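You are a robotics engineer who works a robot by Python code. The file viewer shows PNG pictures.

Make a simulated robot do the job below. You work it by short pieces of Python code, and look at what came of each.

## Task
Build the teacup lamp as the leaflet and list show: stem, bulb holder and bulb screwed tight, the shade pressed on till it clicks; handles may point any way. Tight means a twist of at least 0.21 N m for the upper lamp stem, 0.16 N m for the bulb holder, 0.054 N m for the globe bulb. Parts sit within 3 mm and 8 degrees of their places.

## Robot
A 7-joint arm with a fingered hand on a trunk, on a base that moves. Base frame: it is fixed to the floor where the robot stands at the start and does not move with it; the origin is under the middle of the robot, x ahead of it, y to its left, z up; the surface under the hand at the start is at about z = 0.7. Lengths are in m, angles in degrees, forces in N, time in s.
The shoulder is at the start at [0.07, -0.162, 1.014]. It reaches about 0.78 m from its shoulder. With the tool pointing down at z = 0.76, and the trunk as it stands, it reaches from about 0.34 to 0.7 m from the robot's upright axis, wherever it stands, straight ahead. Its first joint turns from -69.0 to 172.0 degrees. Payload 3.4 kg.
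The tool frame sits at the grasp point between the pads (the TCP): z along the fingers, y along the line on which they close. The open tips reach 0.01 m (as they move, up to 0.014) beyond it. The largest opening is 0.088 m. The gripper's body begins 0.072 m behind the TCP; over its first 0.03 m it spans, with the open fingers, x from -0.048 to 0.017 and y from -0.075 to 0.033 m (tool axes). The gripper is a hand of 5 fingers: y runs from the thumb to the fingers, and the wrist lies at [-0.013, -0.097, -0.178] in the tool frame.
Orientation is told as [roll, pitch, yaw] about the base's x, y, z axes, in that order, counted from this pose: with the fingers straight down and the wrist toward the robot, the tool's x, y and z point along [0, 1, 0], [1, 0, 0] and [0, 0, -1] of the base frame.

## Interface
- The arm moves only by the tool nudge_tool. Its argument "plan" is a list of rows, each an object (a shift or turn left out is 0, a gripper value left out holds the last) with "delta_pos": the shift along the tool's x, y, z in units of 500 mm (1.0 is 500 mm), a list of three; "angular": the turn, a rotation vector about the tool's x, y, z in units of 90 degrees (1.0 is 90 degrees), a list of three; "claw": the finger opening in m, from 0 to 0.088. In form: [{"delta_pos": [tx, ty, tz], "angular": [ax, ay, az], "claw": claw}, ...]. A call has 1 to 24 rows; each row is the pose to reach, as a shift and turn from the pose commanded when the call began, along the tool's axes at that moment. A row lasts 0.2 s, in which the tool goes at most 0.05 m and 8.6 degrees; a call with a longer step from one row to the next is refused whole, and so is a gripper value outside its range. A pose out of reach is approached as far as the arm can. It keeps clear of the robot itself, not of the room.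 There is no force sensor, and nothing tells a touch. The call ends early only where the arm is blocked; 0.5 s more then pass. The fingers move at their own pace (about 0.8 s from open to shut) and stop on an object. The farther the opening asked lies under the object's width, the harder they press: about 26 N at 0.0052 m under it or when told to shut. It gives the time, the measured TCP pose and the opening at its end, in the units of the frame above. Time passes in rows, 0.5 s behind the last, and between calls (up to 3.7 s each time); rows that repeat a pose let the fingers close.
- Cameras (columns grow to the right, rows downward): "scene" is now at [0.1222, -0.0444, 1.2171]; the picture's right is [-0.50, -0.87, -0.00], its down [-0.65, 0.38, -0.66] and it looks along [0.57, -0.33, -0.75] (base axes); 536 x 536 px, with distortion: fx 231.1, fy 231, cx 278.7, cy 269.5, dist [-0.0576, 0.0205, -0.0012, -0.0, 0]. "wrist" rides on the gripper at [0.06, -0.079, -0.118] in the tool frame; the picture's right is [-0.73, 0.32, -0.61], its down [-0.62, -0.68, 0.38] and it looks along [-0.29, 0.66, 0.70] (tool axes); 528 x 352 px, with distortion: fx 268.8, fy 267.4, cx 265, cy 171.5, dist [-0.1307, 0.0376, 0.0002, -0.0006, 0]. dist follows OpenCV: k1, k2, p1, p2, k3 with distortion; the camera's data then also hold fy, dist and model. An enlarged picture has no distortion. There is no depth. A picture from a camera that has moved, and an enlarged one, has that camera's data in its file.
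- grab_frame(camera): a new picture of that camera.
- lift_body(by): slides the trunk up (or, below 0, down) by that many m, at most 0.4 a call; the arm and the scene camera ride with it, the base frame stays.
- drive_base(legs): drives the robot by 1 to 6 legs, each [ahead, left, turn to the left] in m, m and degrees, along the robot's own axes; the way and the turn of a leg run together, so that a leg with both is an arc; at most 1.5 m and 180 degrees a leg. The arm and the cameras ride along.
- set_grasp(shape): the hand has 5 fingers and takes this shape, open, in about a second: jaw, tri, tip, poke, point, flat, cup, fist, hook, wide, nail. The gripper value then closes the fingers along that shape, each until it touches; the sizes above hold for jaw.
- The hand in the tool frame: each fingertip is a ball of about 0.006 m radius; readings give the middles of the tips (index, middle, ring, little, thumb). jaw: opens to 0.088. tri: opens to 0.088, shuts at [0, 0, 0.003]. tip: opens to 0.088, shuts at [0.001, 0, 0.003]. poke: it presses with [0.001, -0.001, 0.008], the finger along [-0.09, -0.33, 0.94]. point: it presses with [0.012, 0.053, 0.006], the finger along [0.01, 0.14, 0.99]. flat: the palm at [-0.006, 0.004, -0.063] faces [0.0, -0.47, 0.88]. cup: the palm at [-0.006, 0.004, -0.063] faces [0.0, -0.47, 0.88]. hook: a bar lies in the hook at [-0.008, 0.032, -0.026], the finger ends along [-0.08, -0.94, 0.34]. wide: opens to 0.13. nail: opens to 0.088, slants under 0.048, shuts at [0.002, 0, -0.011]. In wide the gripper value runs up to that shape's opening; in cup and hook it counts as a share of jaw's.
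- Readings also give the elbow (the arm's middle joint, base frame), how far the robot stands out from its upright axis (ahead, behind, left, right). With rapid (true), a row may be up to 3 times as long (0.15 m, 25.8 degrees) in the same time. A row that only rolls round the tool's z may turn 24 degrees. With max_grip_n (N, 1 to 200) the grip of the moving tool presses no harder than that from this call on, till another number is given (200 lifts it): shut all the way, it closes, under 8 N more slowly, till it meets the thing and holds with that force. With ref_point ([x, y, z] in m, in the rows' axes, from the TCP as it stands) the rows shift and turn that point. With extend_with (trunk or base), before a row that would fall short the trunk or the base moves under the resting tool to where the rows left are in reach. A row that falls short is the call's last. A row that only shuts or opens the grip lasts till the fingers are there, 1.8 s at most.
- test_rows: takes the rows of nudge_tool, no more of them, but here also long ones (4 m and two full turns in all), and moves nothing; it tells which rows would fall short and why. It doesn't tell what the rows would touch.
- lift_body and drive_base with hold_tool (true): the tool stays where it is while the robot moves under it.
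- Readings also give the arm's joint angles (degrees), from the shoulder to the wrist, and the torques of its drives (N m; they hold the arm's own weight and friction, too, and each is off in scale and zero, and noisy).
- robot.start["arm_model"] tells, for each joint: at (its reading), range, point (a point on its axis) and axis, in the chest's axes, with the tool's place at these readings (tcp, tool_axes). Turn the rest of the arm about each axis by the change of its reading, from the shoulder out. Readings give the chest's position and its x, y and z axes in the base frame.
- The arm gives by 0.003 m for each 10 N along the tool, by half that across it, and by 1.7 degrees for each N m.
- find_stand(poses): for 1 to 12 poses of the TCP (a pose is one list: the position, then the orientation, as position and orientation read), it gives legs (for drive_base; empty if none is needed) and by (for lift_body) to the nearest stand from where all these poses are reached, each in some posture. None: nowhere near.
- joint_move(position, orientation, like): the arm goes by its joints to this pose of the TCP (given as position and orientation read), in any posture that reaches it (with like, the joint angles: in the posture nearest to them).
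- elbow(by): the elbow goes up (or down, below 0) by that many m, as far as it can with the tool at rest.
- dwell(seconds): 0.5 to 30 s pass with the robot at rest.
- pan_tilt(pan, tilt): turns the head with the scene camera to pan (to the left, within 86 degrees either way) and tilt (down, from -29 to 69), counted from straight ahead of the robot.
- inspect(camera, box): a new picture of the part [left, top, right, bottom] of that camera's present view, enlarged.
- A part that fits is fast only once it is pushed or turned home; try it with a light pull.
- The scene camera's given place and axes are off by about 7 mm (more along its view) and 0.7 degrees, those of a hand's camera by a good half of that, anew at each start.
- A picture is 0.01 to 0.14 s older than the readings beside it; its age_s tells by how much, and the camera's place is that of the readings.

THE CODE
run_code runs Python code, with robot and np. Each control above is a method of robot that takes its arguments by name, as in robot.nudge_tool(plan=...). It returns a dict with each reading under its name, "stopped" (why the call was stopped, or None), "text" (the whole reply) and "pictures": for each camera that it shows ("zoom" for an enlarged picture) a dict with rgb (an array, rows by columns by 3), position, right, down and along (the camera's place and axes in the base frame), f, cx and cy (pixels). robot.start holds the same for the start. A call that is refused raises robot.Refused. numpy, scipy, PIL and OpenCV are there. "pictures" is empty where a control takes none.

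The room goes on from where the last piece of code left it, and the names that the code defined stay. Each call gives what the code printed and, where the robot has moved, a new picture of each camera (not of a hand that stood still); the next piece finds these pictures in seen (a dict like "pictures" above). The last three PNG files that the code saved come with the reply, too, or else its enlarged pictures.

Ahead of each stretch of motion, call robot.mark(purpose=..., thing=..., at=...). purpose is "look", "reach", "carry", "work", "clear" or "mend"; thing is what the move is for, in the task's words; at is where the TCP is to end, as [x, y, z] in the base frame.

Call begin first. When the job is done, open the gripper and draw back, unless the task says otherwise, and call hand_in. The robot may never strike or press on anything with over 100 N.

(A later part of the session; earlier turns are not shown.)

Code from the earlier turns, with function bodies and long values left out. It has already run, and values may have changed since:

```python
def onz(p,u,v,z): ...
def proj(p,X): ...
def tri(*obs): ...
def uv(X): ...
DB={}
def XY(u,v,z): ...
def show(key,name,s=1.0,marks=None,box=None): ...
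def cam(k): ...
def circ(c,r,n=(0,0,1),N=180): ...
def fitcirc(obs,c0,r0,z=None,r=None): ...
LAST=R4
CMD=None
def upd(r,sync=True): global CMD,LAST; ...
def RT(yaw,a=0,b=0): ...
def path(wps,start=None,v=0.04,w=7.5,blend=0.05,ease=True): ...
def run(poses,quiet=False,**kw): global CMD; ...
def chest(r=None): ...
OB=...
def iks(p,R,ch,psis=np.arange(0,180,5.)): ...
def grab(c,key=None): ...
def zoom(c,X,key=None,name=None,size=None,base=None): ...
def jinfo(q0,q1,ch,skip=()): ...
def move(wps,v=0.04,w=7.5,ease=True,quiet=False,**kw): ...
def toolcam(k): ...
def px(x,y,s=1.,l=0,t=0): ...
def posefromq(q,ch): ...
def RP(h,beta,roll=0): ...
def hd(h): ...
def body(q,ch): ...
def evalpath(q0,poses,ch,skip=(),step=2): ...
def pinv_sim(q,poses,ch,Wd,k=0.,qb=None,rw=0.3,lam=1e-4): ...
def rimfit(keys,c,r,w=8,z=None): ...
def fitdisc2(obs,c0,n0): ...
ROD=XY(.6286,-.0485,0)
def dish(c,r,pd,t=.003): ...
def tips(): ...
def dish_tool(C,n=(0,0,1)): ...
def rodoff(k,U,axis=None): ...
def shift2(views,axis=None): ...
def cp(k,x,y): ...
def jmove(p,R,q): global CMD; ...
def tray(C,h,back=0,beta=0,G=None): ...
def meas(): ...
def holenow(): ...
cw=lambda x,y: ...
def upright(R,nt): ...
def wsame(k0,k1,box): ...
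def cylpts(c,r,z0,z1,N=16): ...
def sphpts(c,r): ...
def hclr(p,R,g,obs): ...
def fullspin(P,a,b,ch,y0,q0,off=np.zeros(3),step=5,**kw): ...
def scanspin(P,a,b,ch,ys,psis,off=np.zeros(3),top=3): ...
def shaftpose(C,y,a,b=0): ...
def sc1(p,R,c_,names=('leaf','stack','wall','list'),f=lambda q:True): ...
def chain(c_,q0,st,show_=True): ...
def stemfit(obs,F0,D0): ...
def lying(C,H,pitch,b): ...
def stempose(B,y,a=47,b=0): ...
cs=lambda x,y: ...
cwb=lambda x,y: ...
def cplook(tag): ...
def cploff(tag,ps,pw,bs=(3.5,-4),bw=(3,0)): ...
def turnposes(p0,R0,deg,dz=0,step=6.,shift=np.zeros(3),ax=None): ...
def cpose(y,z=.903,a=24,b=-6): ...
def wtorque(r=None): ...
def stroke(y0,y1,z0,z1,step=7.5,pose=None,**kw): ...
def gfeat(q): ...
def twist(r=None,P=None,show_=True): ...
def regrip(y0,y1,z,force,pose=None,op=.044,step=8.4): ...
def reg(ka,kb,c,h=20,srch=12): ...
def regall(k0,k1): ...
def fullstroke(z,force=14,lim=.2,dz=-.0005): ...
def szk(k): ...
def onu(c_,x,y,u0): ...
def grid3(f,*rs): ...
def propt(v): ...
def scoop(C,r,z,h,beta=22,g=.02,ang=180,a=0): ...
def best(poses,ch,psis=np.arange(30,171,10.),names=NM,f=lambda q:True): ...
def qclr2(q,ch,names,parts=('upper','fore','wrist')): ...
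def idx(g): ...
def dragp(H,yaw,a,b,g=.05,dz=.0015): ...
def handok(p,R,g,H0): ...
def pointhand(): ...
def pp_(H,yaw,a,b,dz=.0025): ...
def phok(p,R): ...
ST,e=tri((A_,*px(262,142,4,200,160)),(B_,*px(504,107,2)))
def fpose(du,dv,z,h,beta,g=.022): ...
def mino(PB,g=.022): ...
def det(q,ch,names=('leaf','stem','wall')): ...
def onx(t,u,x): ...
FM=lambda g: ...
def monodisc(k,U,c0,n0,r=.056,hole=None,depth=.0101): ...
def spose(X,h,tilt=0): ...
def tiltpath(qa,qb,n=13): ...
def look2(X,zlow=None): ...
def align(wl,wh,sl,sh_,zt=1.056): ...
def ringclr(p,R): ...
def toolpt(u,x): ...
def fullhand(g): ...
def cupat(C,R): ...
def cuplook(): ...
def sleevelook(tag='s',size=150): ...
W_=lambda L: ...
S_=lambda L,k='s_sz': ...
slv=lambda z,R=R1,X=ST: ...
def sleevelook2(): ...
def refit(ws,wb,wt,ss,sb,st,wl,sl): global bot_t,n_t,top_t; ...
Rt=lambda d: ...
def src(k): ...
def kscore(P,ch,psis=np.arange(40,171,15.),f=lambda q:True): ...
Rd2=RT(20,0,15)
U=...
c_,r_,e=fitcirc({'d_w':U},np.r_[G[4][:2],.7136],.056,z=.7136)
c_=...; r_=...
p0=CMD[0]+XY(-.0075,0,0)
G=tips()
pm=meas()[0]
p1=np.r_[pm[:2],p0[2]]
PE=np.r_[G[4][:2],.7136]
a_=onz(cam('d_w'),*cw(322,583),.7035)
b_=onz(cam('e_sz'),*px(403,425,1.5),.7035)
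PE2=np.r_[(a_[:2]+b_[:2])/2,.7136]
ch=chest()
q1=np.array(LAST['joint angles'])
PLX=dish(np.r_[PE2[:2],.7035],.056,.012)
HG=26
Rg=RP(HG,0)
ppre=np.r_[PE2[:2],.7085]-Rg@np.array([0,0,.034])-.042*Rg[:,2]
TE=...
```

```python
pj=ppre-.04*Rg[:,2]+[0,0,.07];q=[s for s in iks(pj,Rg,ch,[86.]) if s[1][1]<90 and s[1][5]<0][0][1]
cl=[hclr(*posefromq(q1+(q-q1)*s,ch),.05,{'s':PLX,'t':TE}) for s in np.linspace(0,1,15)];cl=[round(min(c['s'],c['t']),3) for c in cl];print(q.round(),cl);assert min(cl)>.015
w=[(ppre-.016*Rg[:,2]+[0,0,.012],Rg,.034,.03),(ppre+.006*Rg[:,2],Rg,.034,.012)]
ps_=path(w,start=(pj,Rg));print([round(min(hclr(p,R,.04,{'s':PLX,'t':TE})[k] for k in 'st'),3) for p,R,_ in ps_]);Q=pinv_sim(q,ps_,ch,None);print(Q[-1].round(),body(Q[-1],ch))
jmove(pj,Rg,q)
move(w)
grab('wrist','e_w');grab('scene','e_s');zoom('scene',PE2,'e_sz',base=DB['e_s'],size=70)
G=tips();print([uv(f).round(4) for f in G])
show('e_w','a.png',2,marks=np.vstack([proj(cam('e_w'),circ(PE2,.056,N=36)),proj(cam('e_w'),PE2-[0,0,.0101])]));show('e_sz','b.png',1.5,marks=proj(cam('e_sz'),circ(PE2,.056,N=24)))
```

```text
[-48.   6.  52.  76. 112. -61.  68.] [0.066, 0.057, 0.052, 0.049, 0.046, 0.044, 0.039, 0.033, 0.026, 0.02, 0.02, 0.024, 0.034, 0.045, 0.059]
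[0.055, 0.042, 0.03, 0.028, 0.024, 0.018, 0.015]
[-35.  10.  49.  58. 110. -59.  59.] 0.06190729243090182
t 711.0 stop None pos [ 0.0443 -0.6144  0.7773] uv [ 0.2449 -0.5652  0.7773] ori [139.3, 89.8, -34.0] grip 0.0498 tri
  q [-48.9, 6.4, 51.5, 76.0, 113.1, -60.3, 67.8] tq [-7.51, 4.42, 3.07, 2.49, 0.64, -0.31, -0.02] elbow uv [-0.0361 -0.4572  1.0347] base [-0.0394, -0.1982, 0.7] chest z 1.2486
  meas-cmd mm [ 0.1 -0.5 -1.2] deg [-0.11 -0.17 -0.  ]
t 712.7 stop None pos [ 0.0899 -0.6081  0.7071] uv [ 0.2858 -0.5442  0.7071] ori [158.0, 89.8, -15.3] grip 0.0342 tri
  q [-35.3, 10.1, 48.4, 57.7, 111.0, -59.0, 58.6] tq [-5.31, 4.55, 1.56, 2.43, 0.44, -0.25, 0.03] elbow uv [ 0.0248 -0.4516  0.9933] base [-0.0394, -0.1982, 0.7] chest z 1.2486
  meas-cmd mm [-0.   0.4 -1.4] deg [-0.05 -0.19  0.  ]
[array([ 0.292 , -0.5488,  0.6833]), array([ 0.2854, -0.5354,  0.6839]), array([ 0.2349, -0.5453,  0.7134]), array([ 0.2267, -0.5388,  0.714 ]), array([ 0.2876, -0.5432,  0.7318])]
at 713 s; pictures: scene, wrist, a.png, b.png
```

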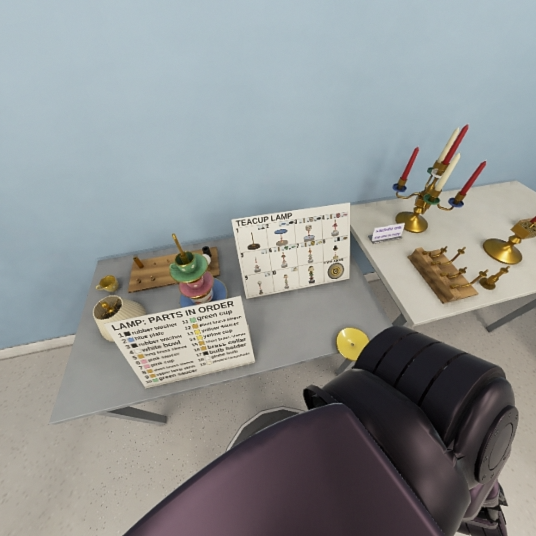

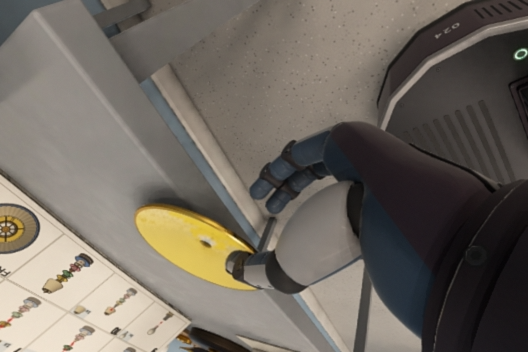

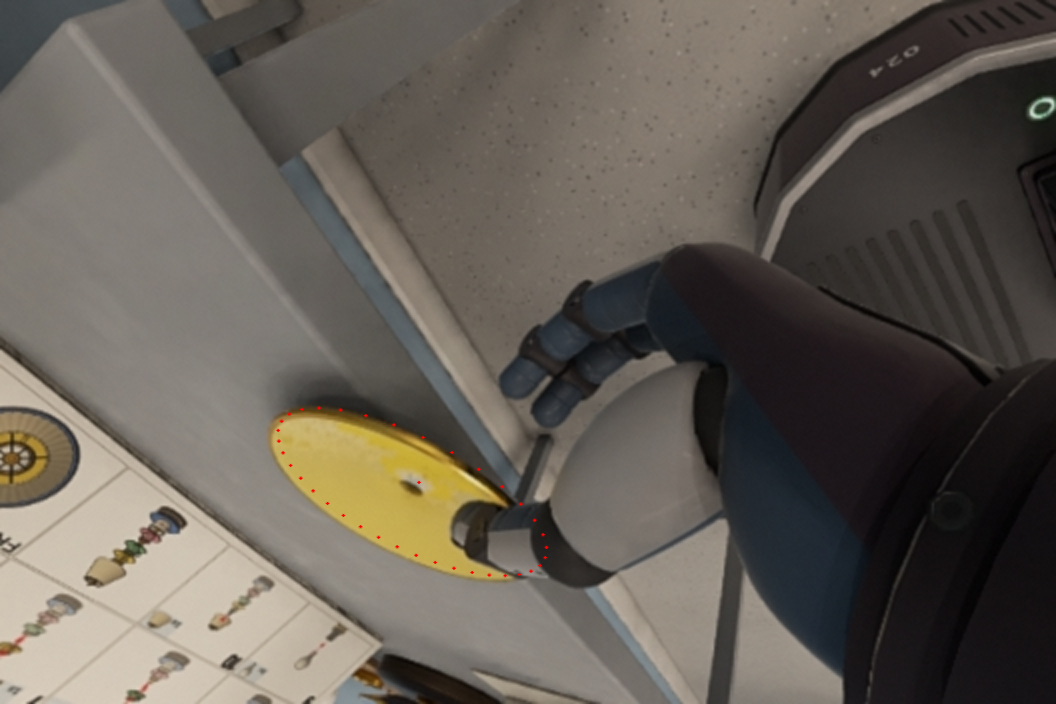

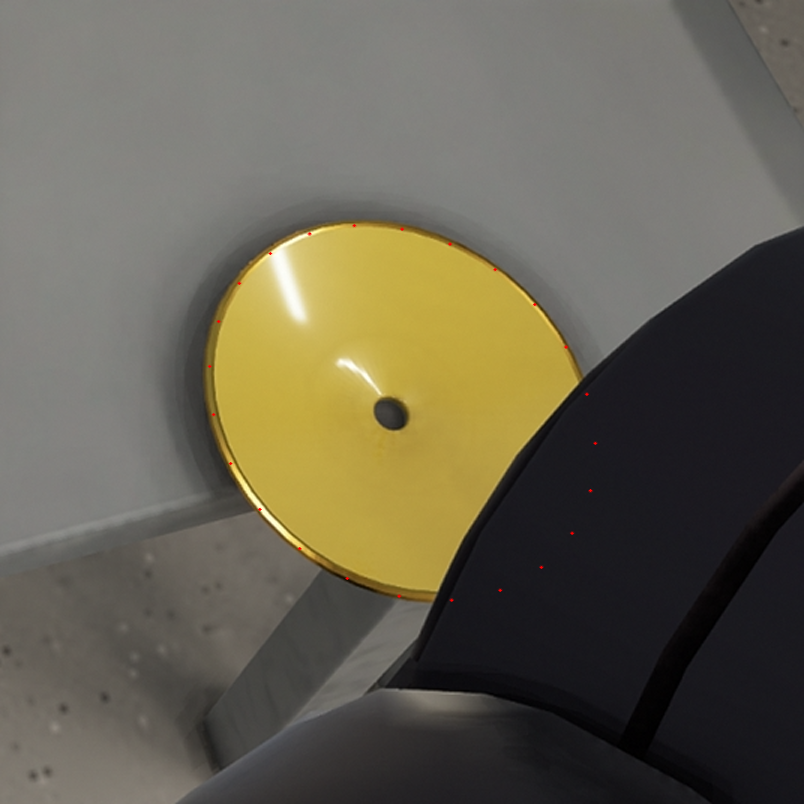

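```python
X,e=tri((cam('e_w'),*cw(411,487)),(cam('e_sz'),*px(391,413,1.5)));print(uv(X),e)
Uw=np.array([cw(*p) for p in ((272,435),(290,412),(330,409),(400,432),(460,467),(280,465),(310,502),(360,537),(420,564),(480,578))])
c_,n_,e=monodisc('e_w',Uw,PE2,[0,0,1],.0565,hole=cw(411,487));print(uv(c_),n_,e)
c2,r2,e=fitcirc({'e_w':Uw},PE2,.0565,r=.0565);print(uv(c2),e)
PE3=np.r_[(c2[:2]+X[:2])/2,.7136]
pg=np.r_[PE3[:2],.7078]-Rg@np.array([0,0,.033]);print(uv(pg),uv(pg+Rg@np.array(LAST['fingertips'][0])))
assert np.linalg.norm(PE3-PE2)<.005
move([(pg,Rg,.034,.01)],quiet=True);G=tips();print([uv(f).round(4) for f in G[[0,1,4]]],uv(meas()[0]))
assert uv(G[0])[0]<.3325
run([(pg,Rg,0.0)],max_grip_n=7);print(np.array(LAST['fingertips'])[[0,1,4]])
grab('wrist','g_w');grab('scene','g_s');zoom('scene',PE3,'g_sz',base=DB['g_s'],size=70)
c0,n0=dish_tool(PE3)
show('g_w','a.png',2,marks=proj(toolcam('g_w'),circ(c0,.056,n0,N=36)));show('g_sz','b.png',1.5,marks=proj(cam('g_sz'),circ(PE3,.056,N=24)))
```

```text
[ 0.35   -0.5139  0.706 ] [0.001, 0.001]
[ 0.3535 -0.5121  0.7148] [-0.0222 -0.0121  0.9997] 0.00048654312583899643
[ 0.3474 -0.5163  0.7173] 0.000788540452876422
[ 0.319  -0.5296  0.7078] [ 0.3251 -0.5341  0.684 ]
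[array([ 0.3258, -0.5355,  0.6851]), array([ 0.3192, -0.5221,  0.6857]), array([ 0.3214, -0.5299,  0.7336])] [ 0.3196 -0.5309  0.7089]
t 716.6 stop None pos [ 0.1263 -0.6067  0.7087] uv [ 0.3197 -0.5309  0.7087] ori [156.2, 89.9, -17.2] grip 0.0012 tri
  q [-33.5, 9.9, 45.7, 62.3, 107.9, -54.5, 64.0] tq [-4.45, 5.11, 1.94, 2.8, 0.68, -0.35, -0.07] elbow uv [ 0.0337 -0.4482  0.9861] base [-0.0394, -0.1982, 0.7] chest z 1.2486
  meas-cmd mm [ 0.2 -1.5  0.9] deg [-0.03 -0.1  -0.1 ]
[[ 0.0078  0.0081  0.0037]
 [-0.0074  0.0096  0.0029]
 [ 0.     -0.0046  0.0018]]
at 717 s; pictures: scene, wrist, a.png, b.png
```

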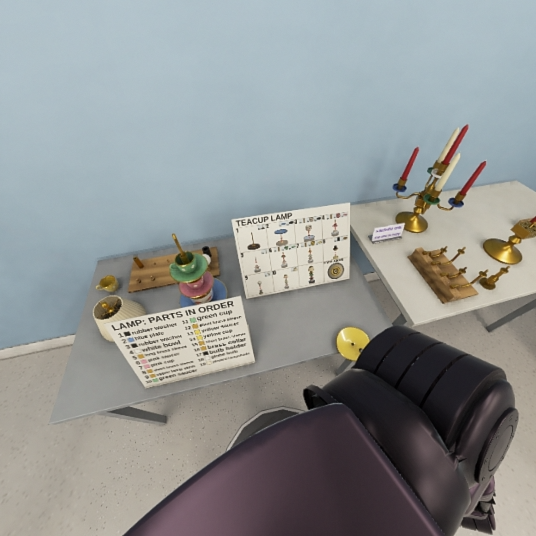

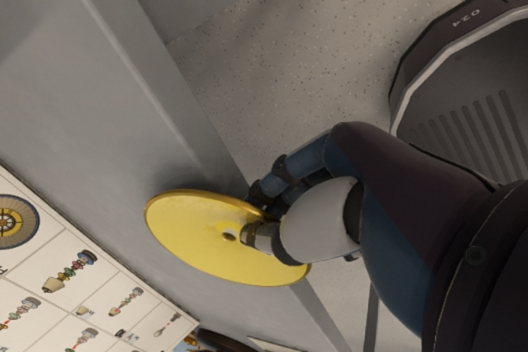

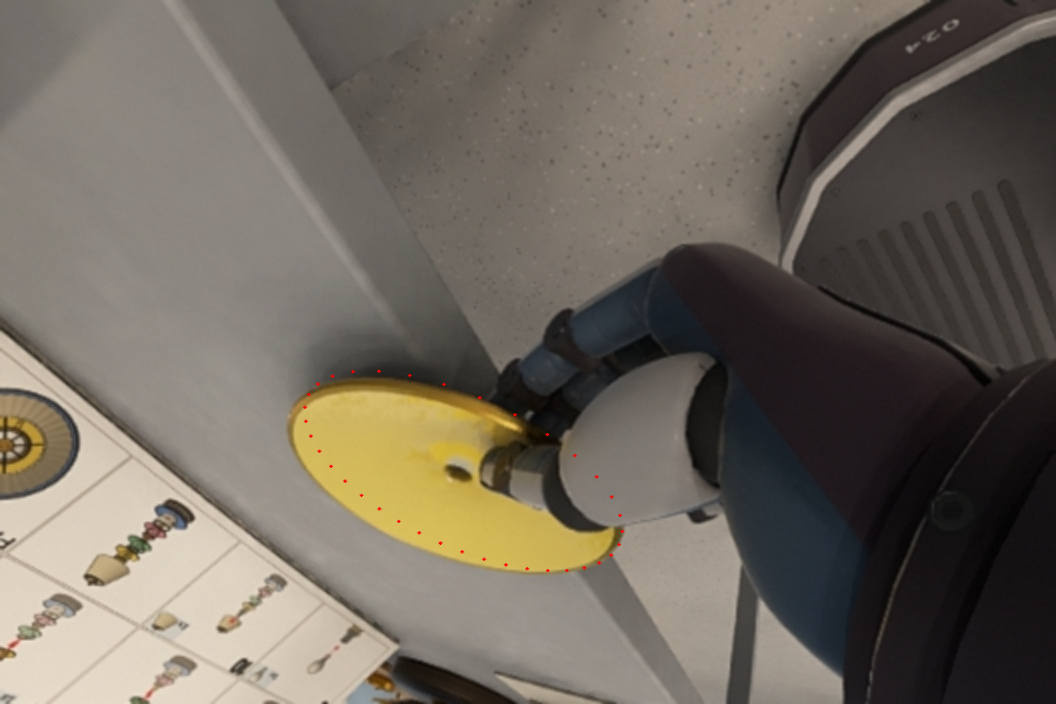

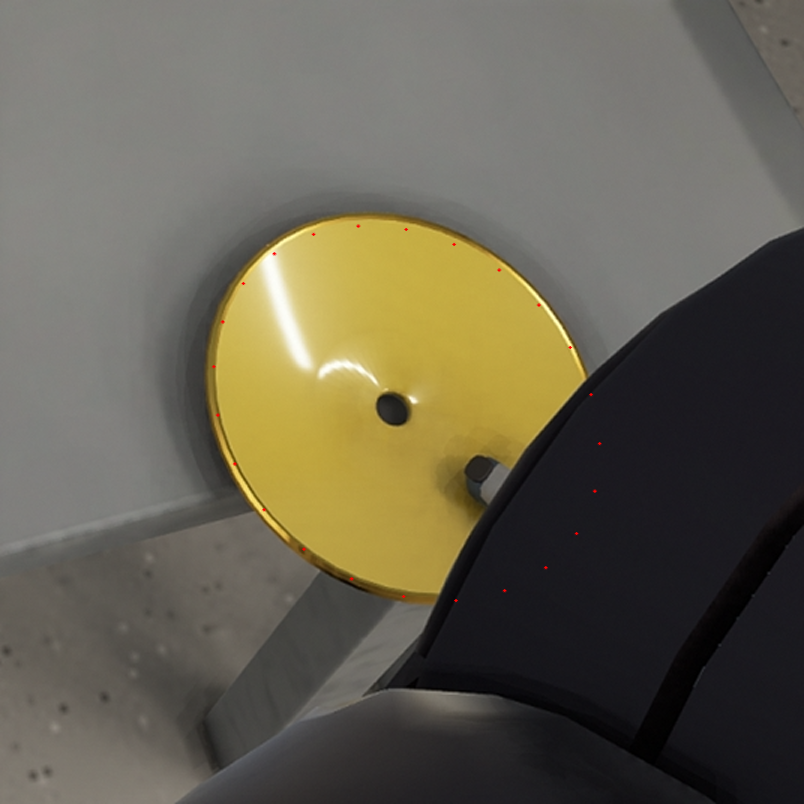

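```python
robot.mark(purpose='carry',thing='yellow saucer',at=[float(x) for x in tray(ROD+[0,0,.976],68)[0]])
move([(pg+[0,0,.012],Rg,0.0,.008),(pg+XY(.004,.008,.06),Rg,0.0,.018)]);print(np.array(LAST['fingertips'])[[0,1,4]])
grab('wrist','g_w');grab('scene','g_s');pm,Rm=meas();zoom('scene',pm+Rm@c0,'g_sz',base=DB['g_s'],size=70)
show('g_w','a.png',2,marks=proj(toolcam('g_w'),circ(c0,.056,n0,N=36)));show('g_sz','b.png',1.5,marks=proj(cam('g_sz'),circ(pm+Rm@c0,.056,N=24)))
```

```text
t 718.4 stop None pos [ 0.1334 -0.5986  0.7693] uv [ 0.3237 -0.5209  0.7693] ori [133.7, 89.9, -39.8] grip 0.0016 tri
  q [-43.2, 7.6, 44.4, 84.1, 103.8, -49.6, 80.0] tq [-4.97, 3.81, 2.91, 2.6, 0.74, -0.24, -0.12] elbow uv [-0.0132 -0.4539  1.0137] base [-0.0394, -0.1982, 0.7] chest z 1.2486
  meas-cmd mm [0.9 0.4 1.5] deg [-0.06 -0.08 -0.2 ]
[[ 0.0072  0.0081  0.0042]
 [-0.0074  0.0096  0.0029]
 [ 0.     -0.0046  0.0018]]
at 718 s; pictures: scene, wrist, a.png, b.png
```

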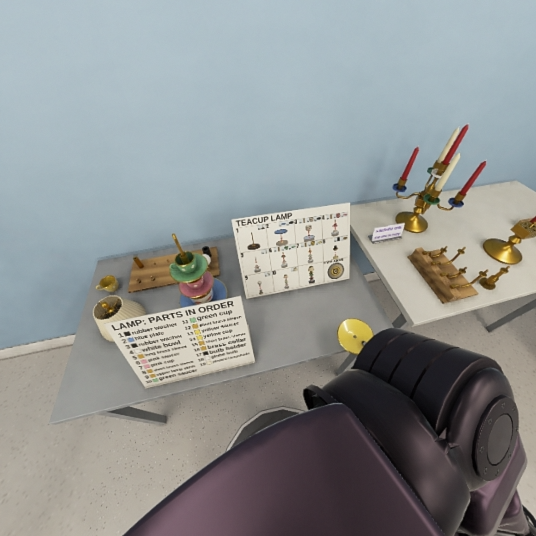

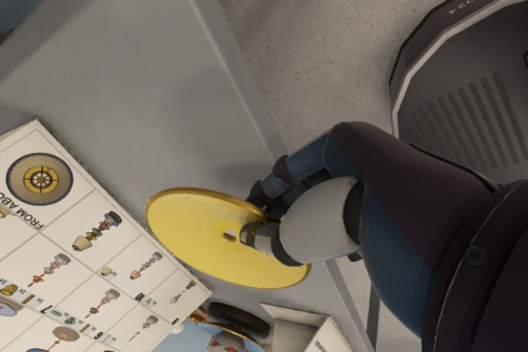

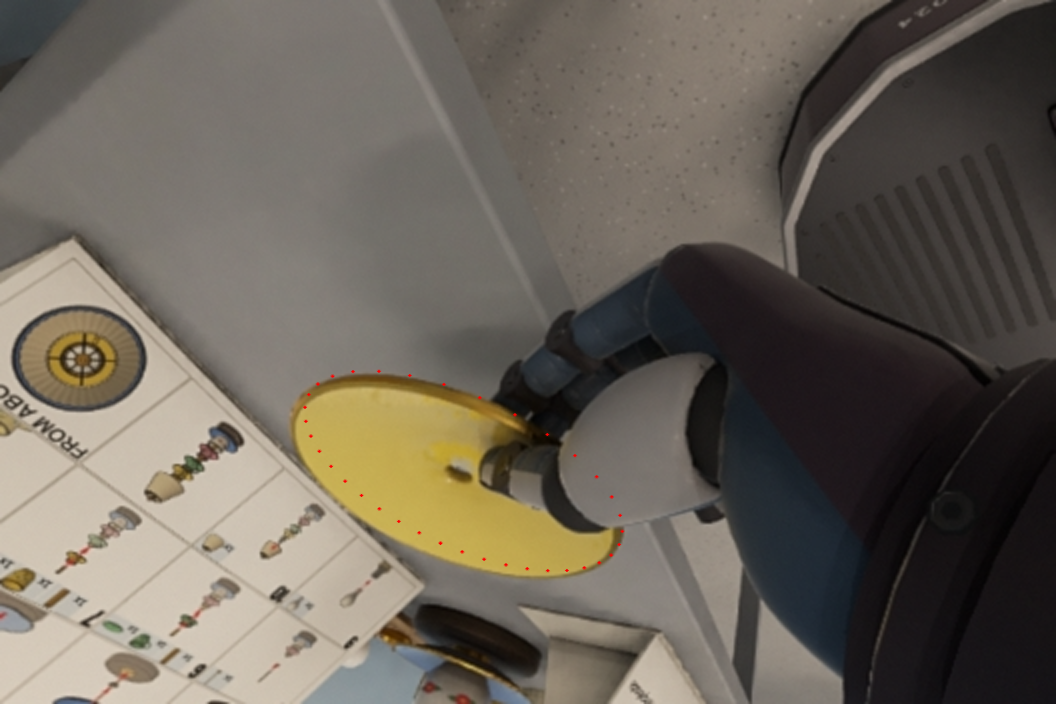

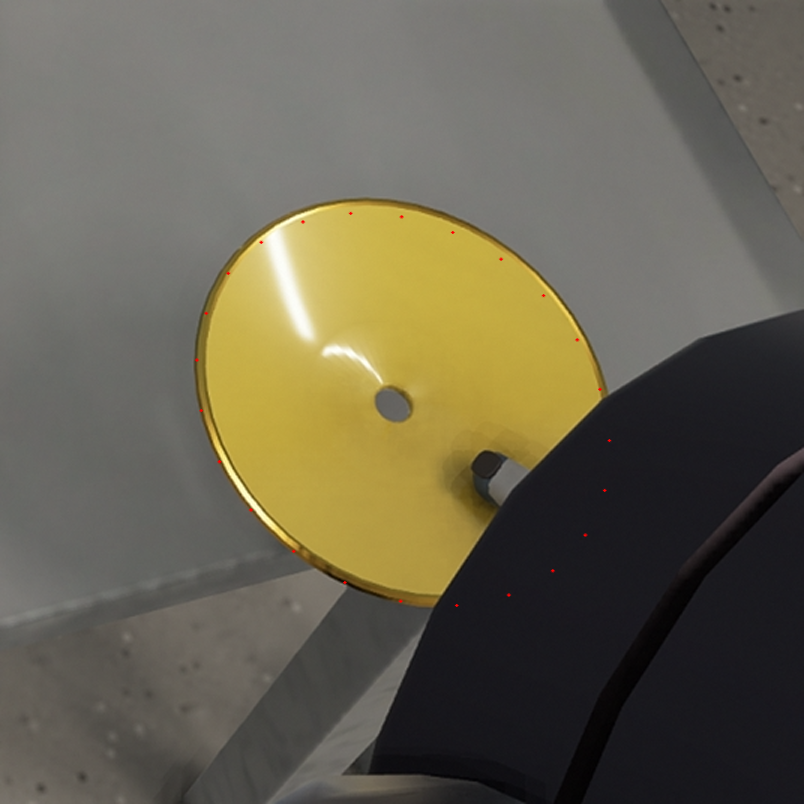

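```python
Uw=[cw(x,y) for x,y in ((293,425),(305,392),(350,377),(410,381),(470,399),(310,470),(360,518),(420,552),(490,573),(560,575),(605,560))]
Us=[px(x,y,1.5) for x,y in ((198,365),(215,290),(275,224),(365,201),(450,216),(530,268),(590,350),(220,460),(280,540),(360,593),(420,605))]
c1,n1,e=fitdisc2([('g_w',np.array(Uw),.0565),('g_sz',np.array(Us),.0565)],pm+Rm@c0,[0,0,1]);print(uv(c1),uv(n1),e)
X,e=tri((cam('g_w'),*cw(458,471)),(cam('g_sz'),*px(393,403,1.5)));print('hole tool',Rm.T@(X-pm),e)
cT,nT=Rm.T@(c1-pm),Rm.T@n1;hT=cT-.0101*nT;print(cT,nT,hT)
HELD=np.vstack([circ(cT,.057,nT,N=30),circ(hT,.02,nT,N=8)])
ch=chest(); q0=np.array(LAST['joint angles'])
for ZH in (1.41,1.45):
 cH=(np.r_[ch[0][:2],ZH],ch[1]);sU=posefromq(q0,cH)
 for HS in (62,68):
  w4=[spose(XY(.39,-.43,1.06),34),spose(XY(.52,-.2,1.12),50),spose(ROD+XY(-.01,-.02,1.12),HS-2),spose(ROD+[0,0,1.08],HS),spose(ROD+[0,0,.975],HS)]
  Q4,m4,w4_,e=evalpath(q0,path(w4,start=sU),cH,('ysau','stem','lamp','gcup','gsau','stack','pcup'),3)
  print(ZH,HS,Q4[-1].round(),m4,w4_,'q4min',Q4[:,3].min().round(),'q2',Q4[:,1].min().round(),Q4[:,1].max().round(),'q6',Q4[:,5].min().round(),Q4[:,5].max().round(),'step',np.abs(np.diff(Q4,axis=0)).max().round())
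```

```text
[ 0.3533 -0.5057  0.7768] [-0.0884 -0.0008  0.9961] 0.0006838811762684394
hole tool [0.0006 0.0025 0.0347] [0.0008, 0.0008]
[-0.0008 -0.0075  0.0332] [-0.0365 -0.9962 -0.0787] [-0.0004  0.0026  0.034 ]
1.41 62 [ 21.  12. -14.  68.  51. -49. 133.] 7 (0.064, 'list', 'palm2') q4min 68.0 q2 8.0 26.0 q6 -74.0 -45.0 step 12.0
1.41 68 [ 24.  13. -14.  63.  58. -53. 123.] 7 (np.float64(0.067), 'self', '') q4min 63.0 q2 8.0 26.0 q6 -74.0 -45.0 step 12.0
1.45 62 [ 22.   8.  -9.  56.  55. -45. 120.] 11 (0.064, 'list', 'palm2') q4min 56.0 q2 8.0 20.0 q6 -70.0 -45.0 step 12.0
1.45 68 [ 26.   9.  -9.  49.  61. -49. 109.] 10 (np.float64(0.067), 'self', '') q4min 49.0 q2 8.0 20.0 q6 -71.0 -45.0 step 12.0
at 718 s; pictures: none, as the robot has not moved
```

```python
HS=66;cH=(np.r_[ch[0][:2],1.45],ch[1]);sU=posefromq(q0,cH)
STn=XY(.6283,-.0487,1.0563)
w4=[spose(XY(.39,-.43,1.045),34)+(0.0,),spose(XY(.53,-.2,1.10),52)+(0.0,),spose(STn+XY(-.012,-.025,.04),HS-2)+(0.0,.03),spose(STn+[0,0,.018],HS)+(0.0,.015)]
del OB['ysau']
Q4,m4,w4_,e=evalpath(q0,path(w4,start=sU),cH,(),1);print(m4,w4_,Q4[-1].round())
assert w4_[0]>.008
upd(robot.lift_body(by=1.45-LAST['chest position'][2]))
move(w4)
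print(np.array(LAST['fingertips'])[[0,1,4]])
pm,Rm=meas();print('hole - top mm',uv(pm+Rm@hT-STn)*1000)
look2(pm+Rm@hT)
```

```text
14 (0.025, 'stem', 'held') [ 22.  13.  -9.  79.  49. -63. 135.]
t 726.6 stop None pos [ 0.5566 -0.2779  1.0808] uv [ 0.6172 -0.0783  1.0808] ori [-27.6, 85.0, -160.9] grip 0.0018 tri
  q [21.5, 11.5, -7.5, 78.8, 48.1, -63.8, 134.6] tq [10.35, 2.28, 1.52, 4.47, 0.66, 0.46, -0.11] elbow uv [ 0.2975 -0.335   1.1776] base [-0.0394, -0.1982, 0.7] chest z 1.4518
  meas-cmd mm [2.4 0.6 1.3] deg [0.21 0.1  0.07]
[[ 0.0083  0.0082  0.0039]
 [-0.0074  0.0096  0.0029]
 [ 0.     -0.0046  0.0018]]
hole - top mm [ 2.0208  1.4002 19.3036]
at 727 s; pictures: scene, wrist, a.png, b.png, c.png
```

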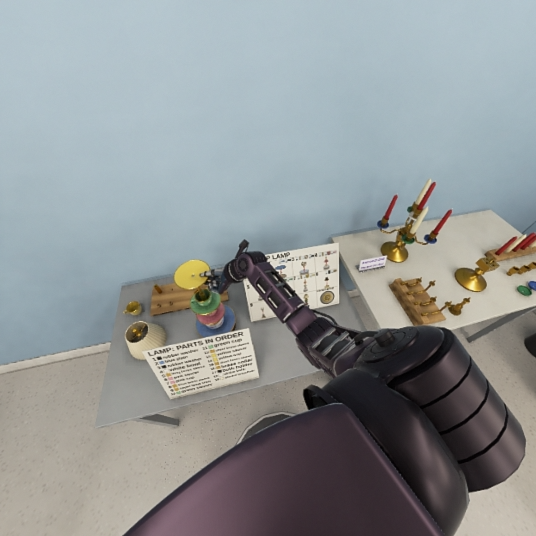

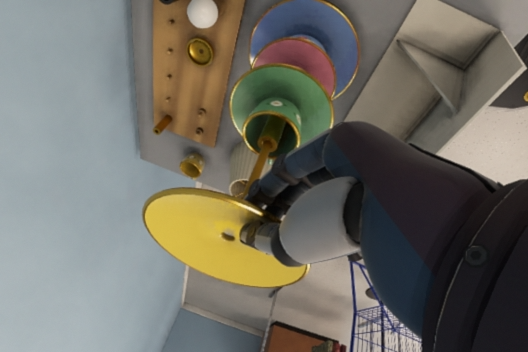

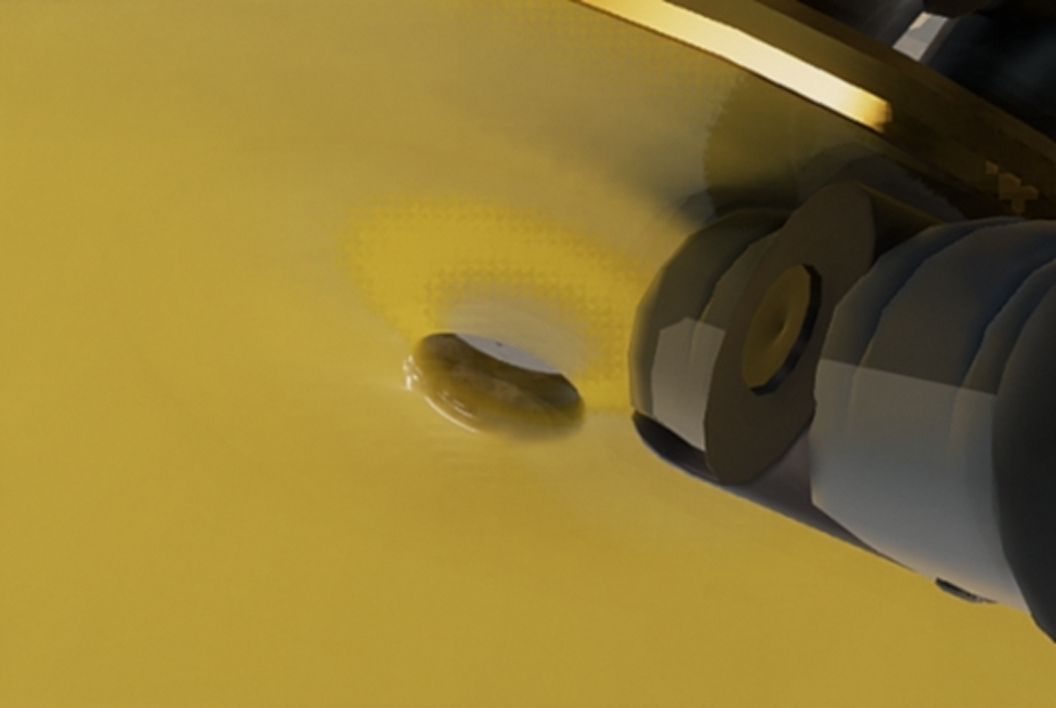

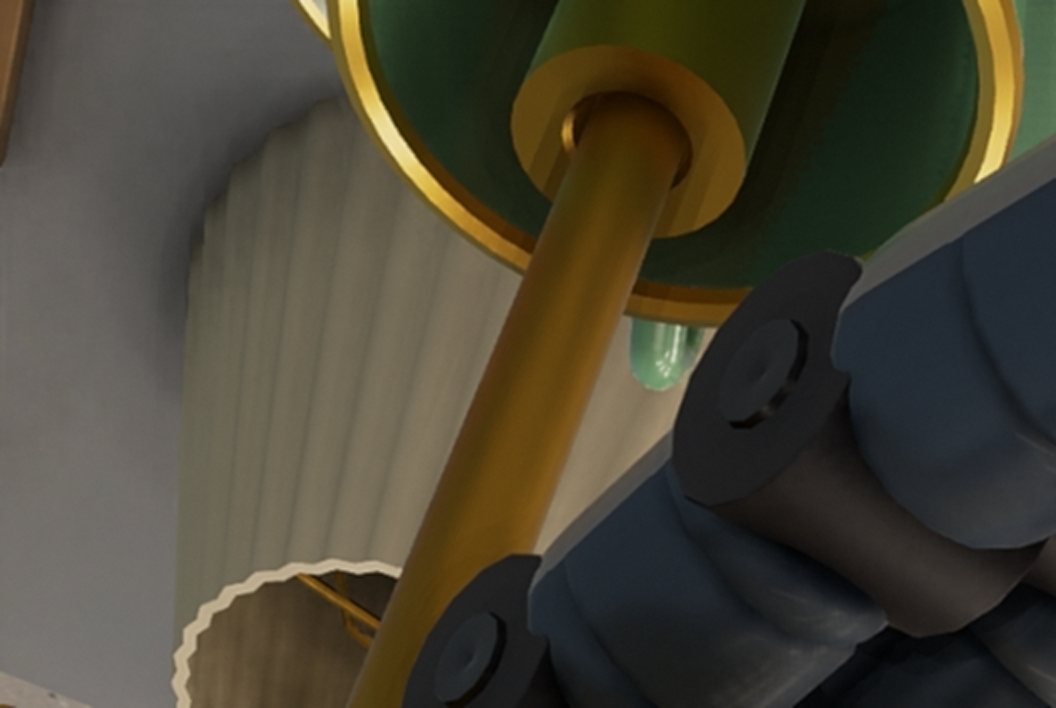

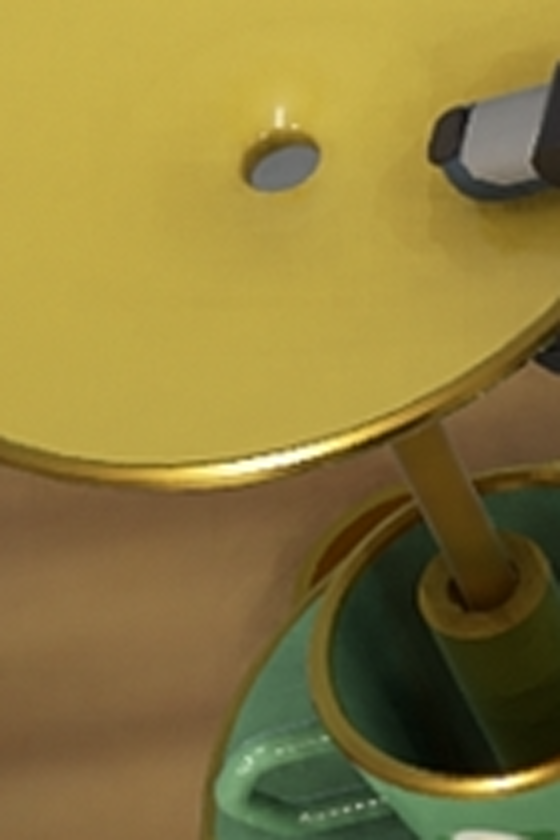

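```python
sh=align([(622.5,170),(476,540)],(497,378),[(423.5,450),(481,570)],(281,163))
ow=rodoff('rt',[cw(622.5,170),cw(476,540)],ST)[0];os_=rodoff('r_sz',[cp('r_sz',423.5,450),cp('r_sz',481,570)],ST)[0]
sh2=shift2([('rh',cw(497,378),ow[:,1].mean()),('r_sz',cp('r_sz',281,163),os_[:,1].mean())],ST)
Hh,e1=tri((cam('rh'),*cw(497,378)),(cam('r_sz'),*cp('r_sz',281,163)));print(uv(Hh),e1,Rm.T@(Hh-pm),hT)
Sl,e2=tri((cam('rt'),*cw(628,142)),(cam('r_sz'),*cp('r_sz',483,586)));print('sleeve top',uv(Sl),e2)
```

```text
[[0.979, 1.682], [1.02, 1.818]] [[1.01, -0.504], [0.978, -0.672]]
   rh n [1.   0.01 0.  ] off 2.25 z 1.0789
   r_sz n [ 0.31 -0.95  0.  ] off -0.44 z 1.0795
   shift uv mm [-2.23 -1.19  0.  ]
   rh n [1.   0.01 0.  ] off 2.43 z 1.0789
   r_sz n [ 0.31 -0.95  0.  ] off -0.12 z 1.0795
   shift uv mm [-2.42 -0.91  0.  ]
[ 0.6312 -0.0469  1.0768] [0.0012, 0.0012] [0.0001 0.0013 0.0346] [-0.0004  0.0026  0.034 ]
sleeve top [ 0.6294 -0.0465  0.9719] [0.0008, 0.0008]
at 727 s; pictures: none, as the robot has not moved
```

```python
move([(CMD[0]+(sh+sh2)/2+[0,0,-.012],CMD[1],0.0,.006)],quiet=True)
pm,Rm=meas();print('hole - top mm',uv(pm+Rm@hT-STn)*1000)
look2(pm+Rm@hT)
```

```text
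hole - top mm [-0.5833 -2.2006  6.4504]
at 728 s; pictures: scene, wrist, a.png, b.png, c.png
```

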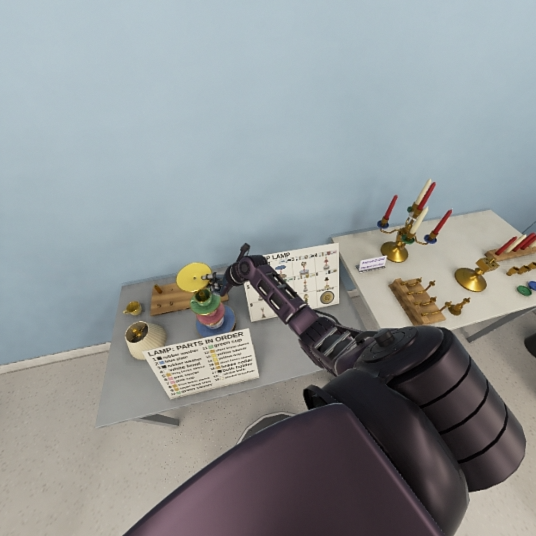

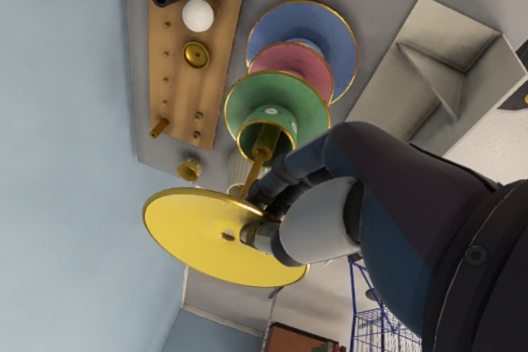

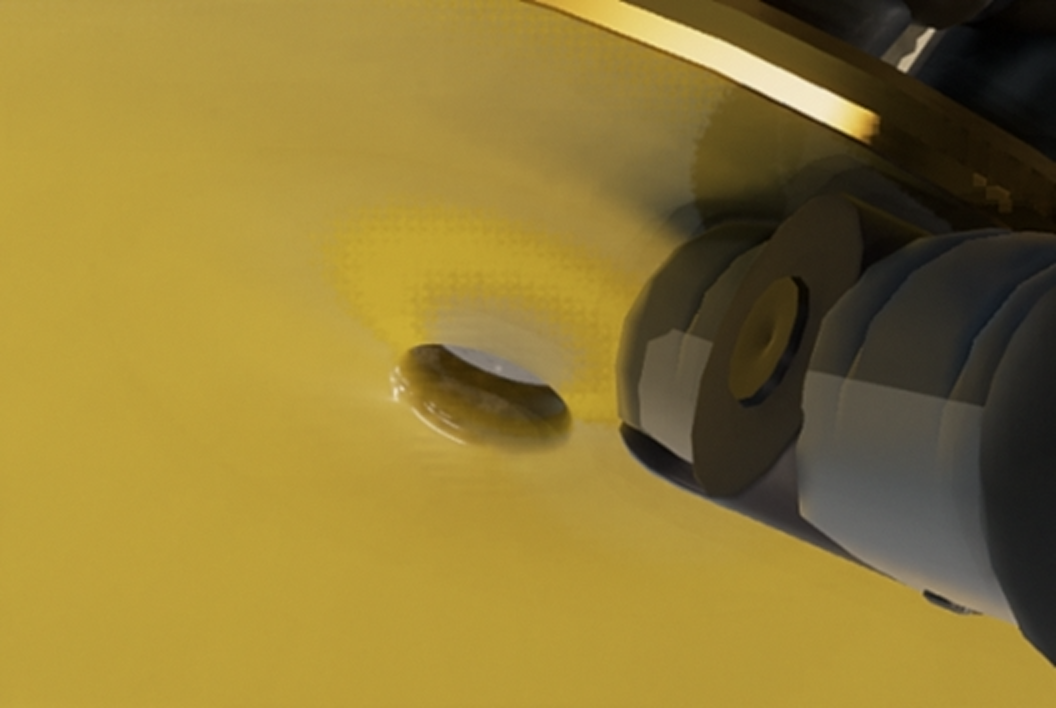

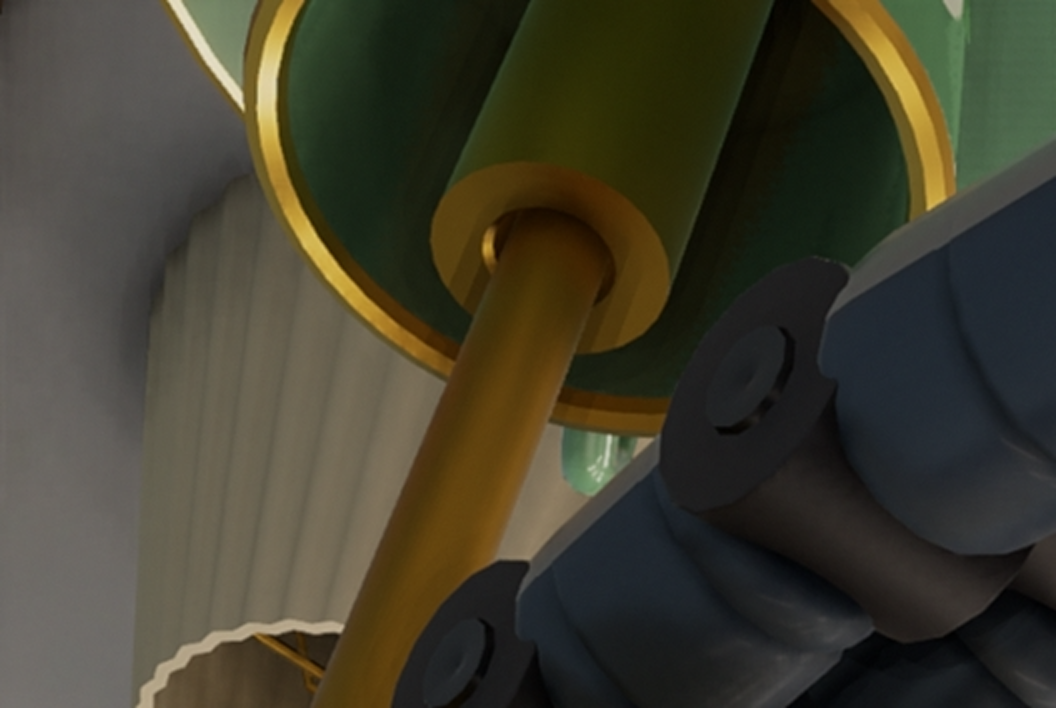

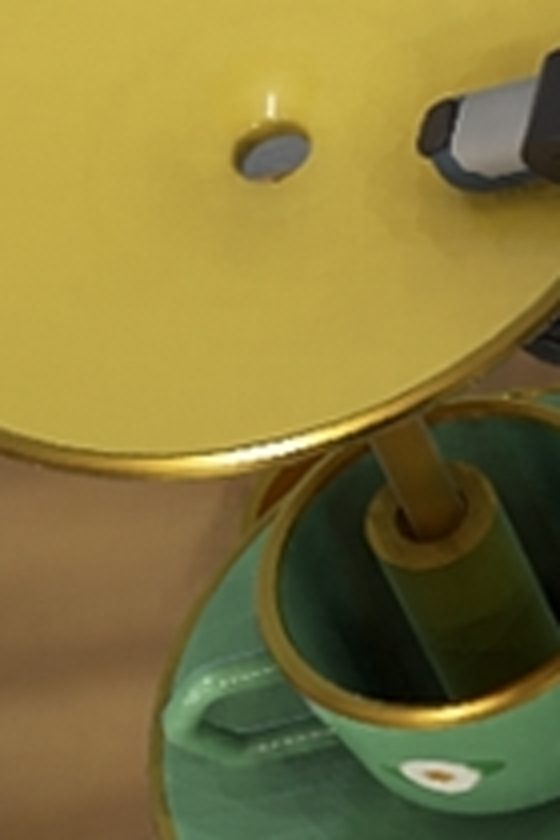

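```python
def align2(wl,wh,sl,sh_):
    ow=rodoff('rt',[cw(*p) for p in wl],ST)[0];os_=rodoff('r_sz',[cp('r_sz',*p) for p in sl],ST)[0];print(ow.round(3).tolist(),os_.round(3).tolist())
    return shift2([('rh',cw(*wh),ow[:,1].mean()),('r_sz',cp('r_sz',*sh_),os_[:,1].mean())],ST)
sh=align2([(541,290),(437,550)],(483,390),[(399,435),(430,500)],(272,152))
print(uv(meas()[0]-CMD[0])*1000)
```

```text
[[0.978, 1.73], [1.007, 1.703]] [[0.996, -0.366], [0.978, -0.479]]
   rh n [1. 0. 0.] off 0.75 z 1.0651
   r_sz n [ 0.31 -0.95  0.  ] off 1.42 z 1.0651
   shift uv mm [-0.75  1.25  0.  ]
[ 1.7371 -1.1632  0.352 ]
at 728 s; pictures: none, as the robot has not moved
```

```python
move([(CMD[0]+sh+[0,0,-.003],CMD[1],0.0,.003),(CMD[0]+sh+[0,0,-.02],CMD[1],0.0,.004)],quiet=True)
pm,Rm=meas();print('hole - top mm',uv(pm+Rm@hT-STn)*1000,np.array(LAST['fingertips'])[[0,1,4]])
grab('scene','r_s');grab('wrist','r_w');zoom('scene',pm+Rm@hT,'r_sz',base=DB['r_s'],size=60)
show('r_w','a.png',2,marks=proj(toolcam('r_w'),circ(cT,.056,nT,N=36)));show('r_sz','b.png',1.2)
```

```text
hole - top mm [ -2.3885   0.0718 -13.9815] [[ 0.0083  0.0082  0.0039]
 [-0.0077  0.009   0.0026]
 [ 0.     -0.0046  0.0018]]
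at 730 s; pictures: scene, wrist, a.png, b.png
```

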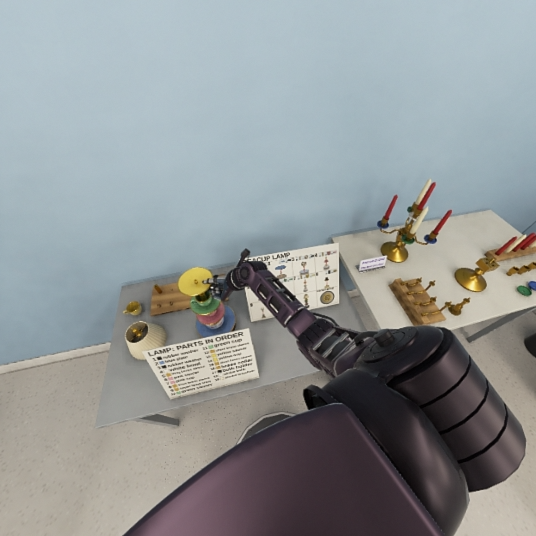

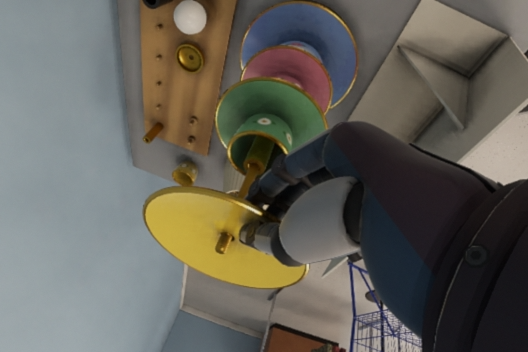

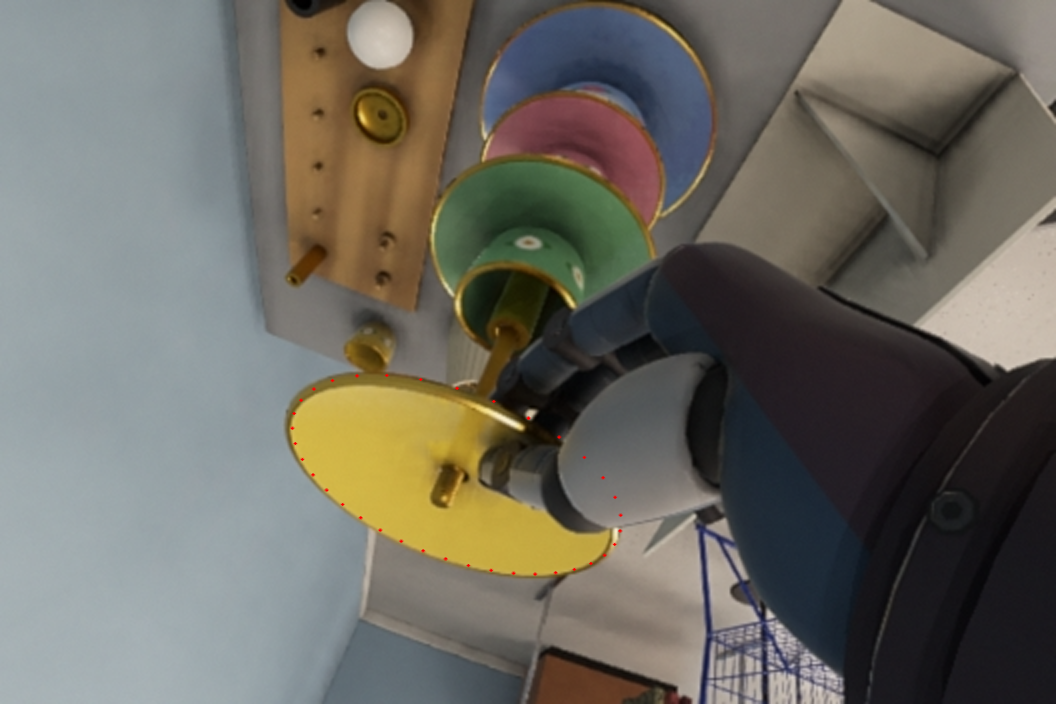

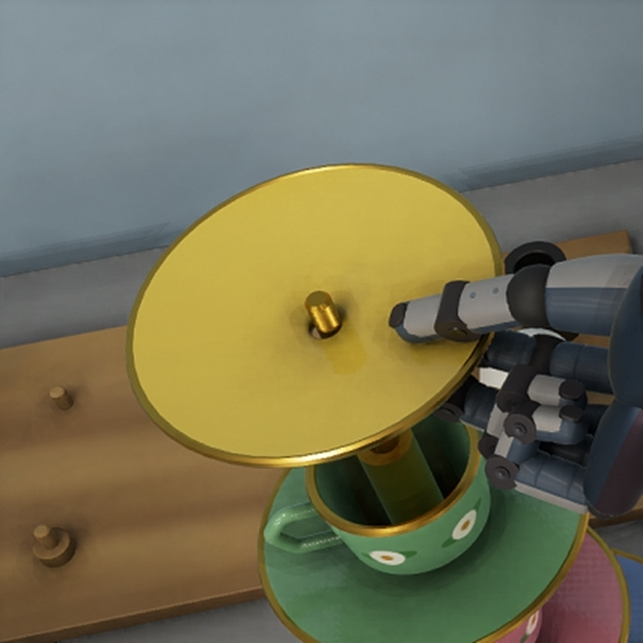

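```python
R=CMD[1];pb=CMD[0]+XY(.001,.0003,-.0615)
move([(pb+[0,0,.012],R,0.0,.014),(pb,R,0.0,.005)],quiet=True);pm,Rm=meas();print('hole',uv(pm+Rm@hT),np.array(LAST['fingertips'])[[0,1,4]])
grab('wrist','r_w');show('r_w','c.png',1.5,marks=proj(toolcam('r_w'),circ(cT,.056,nT,N=36)))
HELD=None
wr=[(pb-.05*hd(HS)+[0,0,.001],R,.018,.011)]
robot.mark(purpose='clear',thing='yellow saucer',at=[float(x) for x in wr[-1][0]])
run([(pb,R,.018)],max_grip_n=200,quiet=True)
move(wr)
grab('scene','r_s');grab('wrist','r_w');zoom('scene',ROD+[0,0,.98],'r_sz',base=DB['r_s'],size=70)
show('r_w','a.png',2,marks=proj(cam('r_w'),circ(ROD+[0,0,.985],.056,N=36)));show('r_sz','b.png',1.5,marks=proj(cam('r_sz'),circ(ROD+[0,0,.985],.056,N=24)))
```

```text
hole [ 0.6255 -0.0485  0.9809] [[ 0.0072  0.0084  0.0023]
 [-0.0077  0.009   0.0026]
 [ 0.0007 -0.0052  0.0019]]
t 735.0 stop None pos [ 0.5178 -0.3158  0.9884] uv [ 0.5931 -0.1269  0.9884] ori [-25.7, 84.8, -158.8] grip 0.0171 tri
  q [16.1, 16.0, -10.8, 65.9, 61.5, -50.5, 118.7] tq [7.45, 3.11, 1.47, 4.33, 0.53, 0.21, -0.12] elbow uv [ 0.2781 -0.3647  1.1719] base [-0.0394, -0.1982, 0.7] chest z 1.4523
  meas-cmd mm [-0.3 -2.1  1.4] deg [-0.01  0.23  0.28]
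at 735 s; pictures: scene, wrist, c.png, a.png, b.png
```

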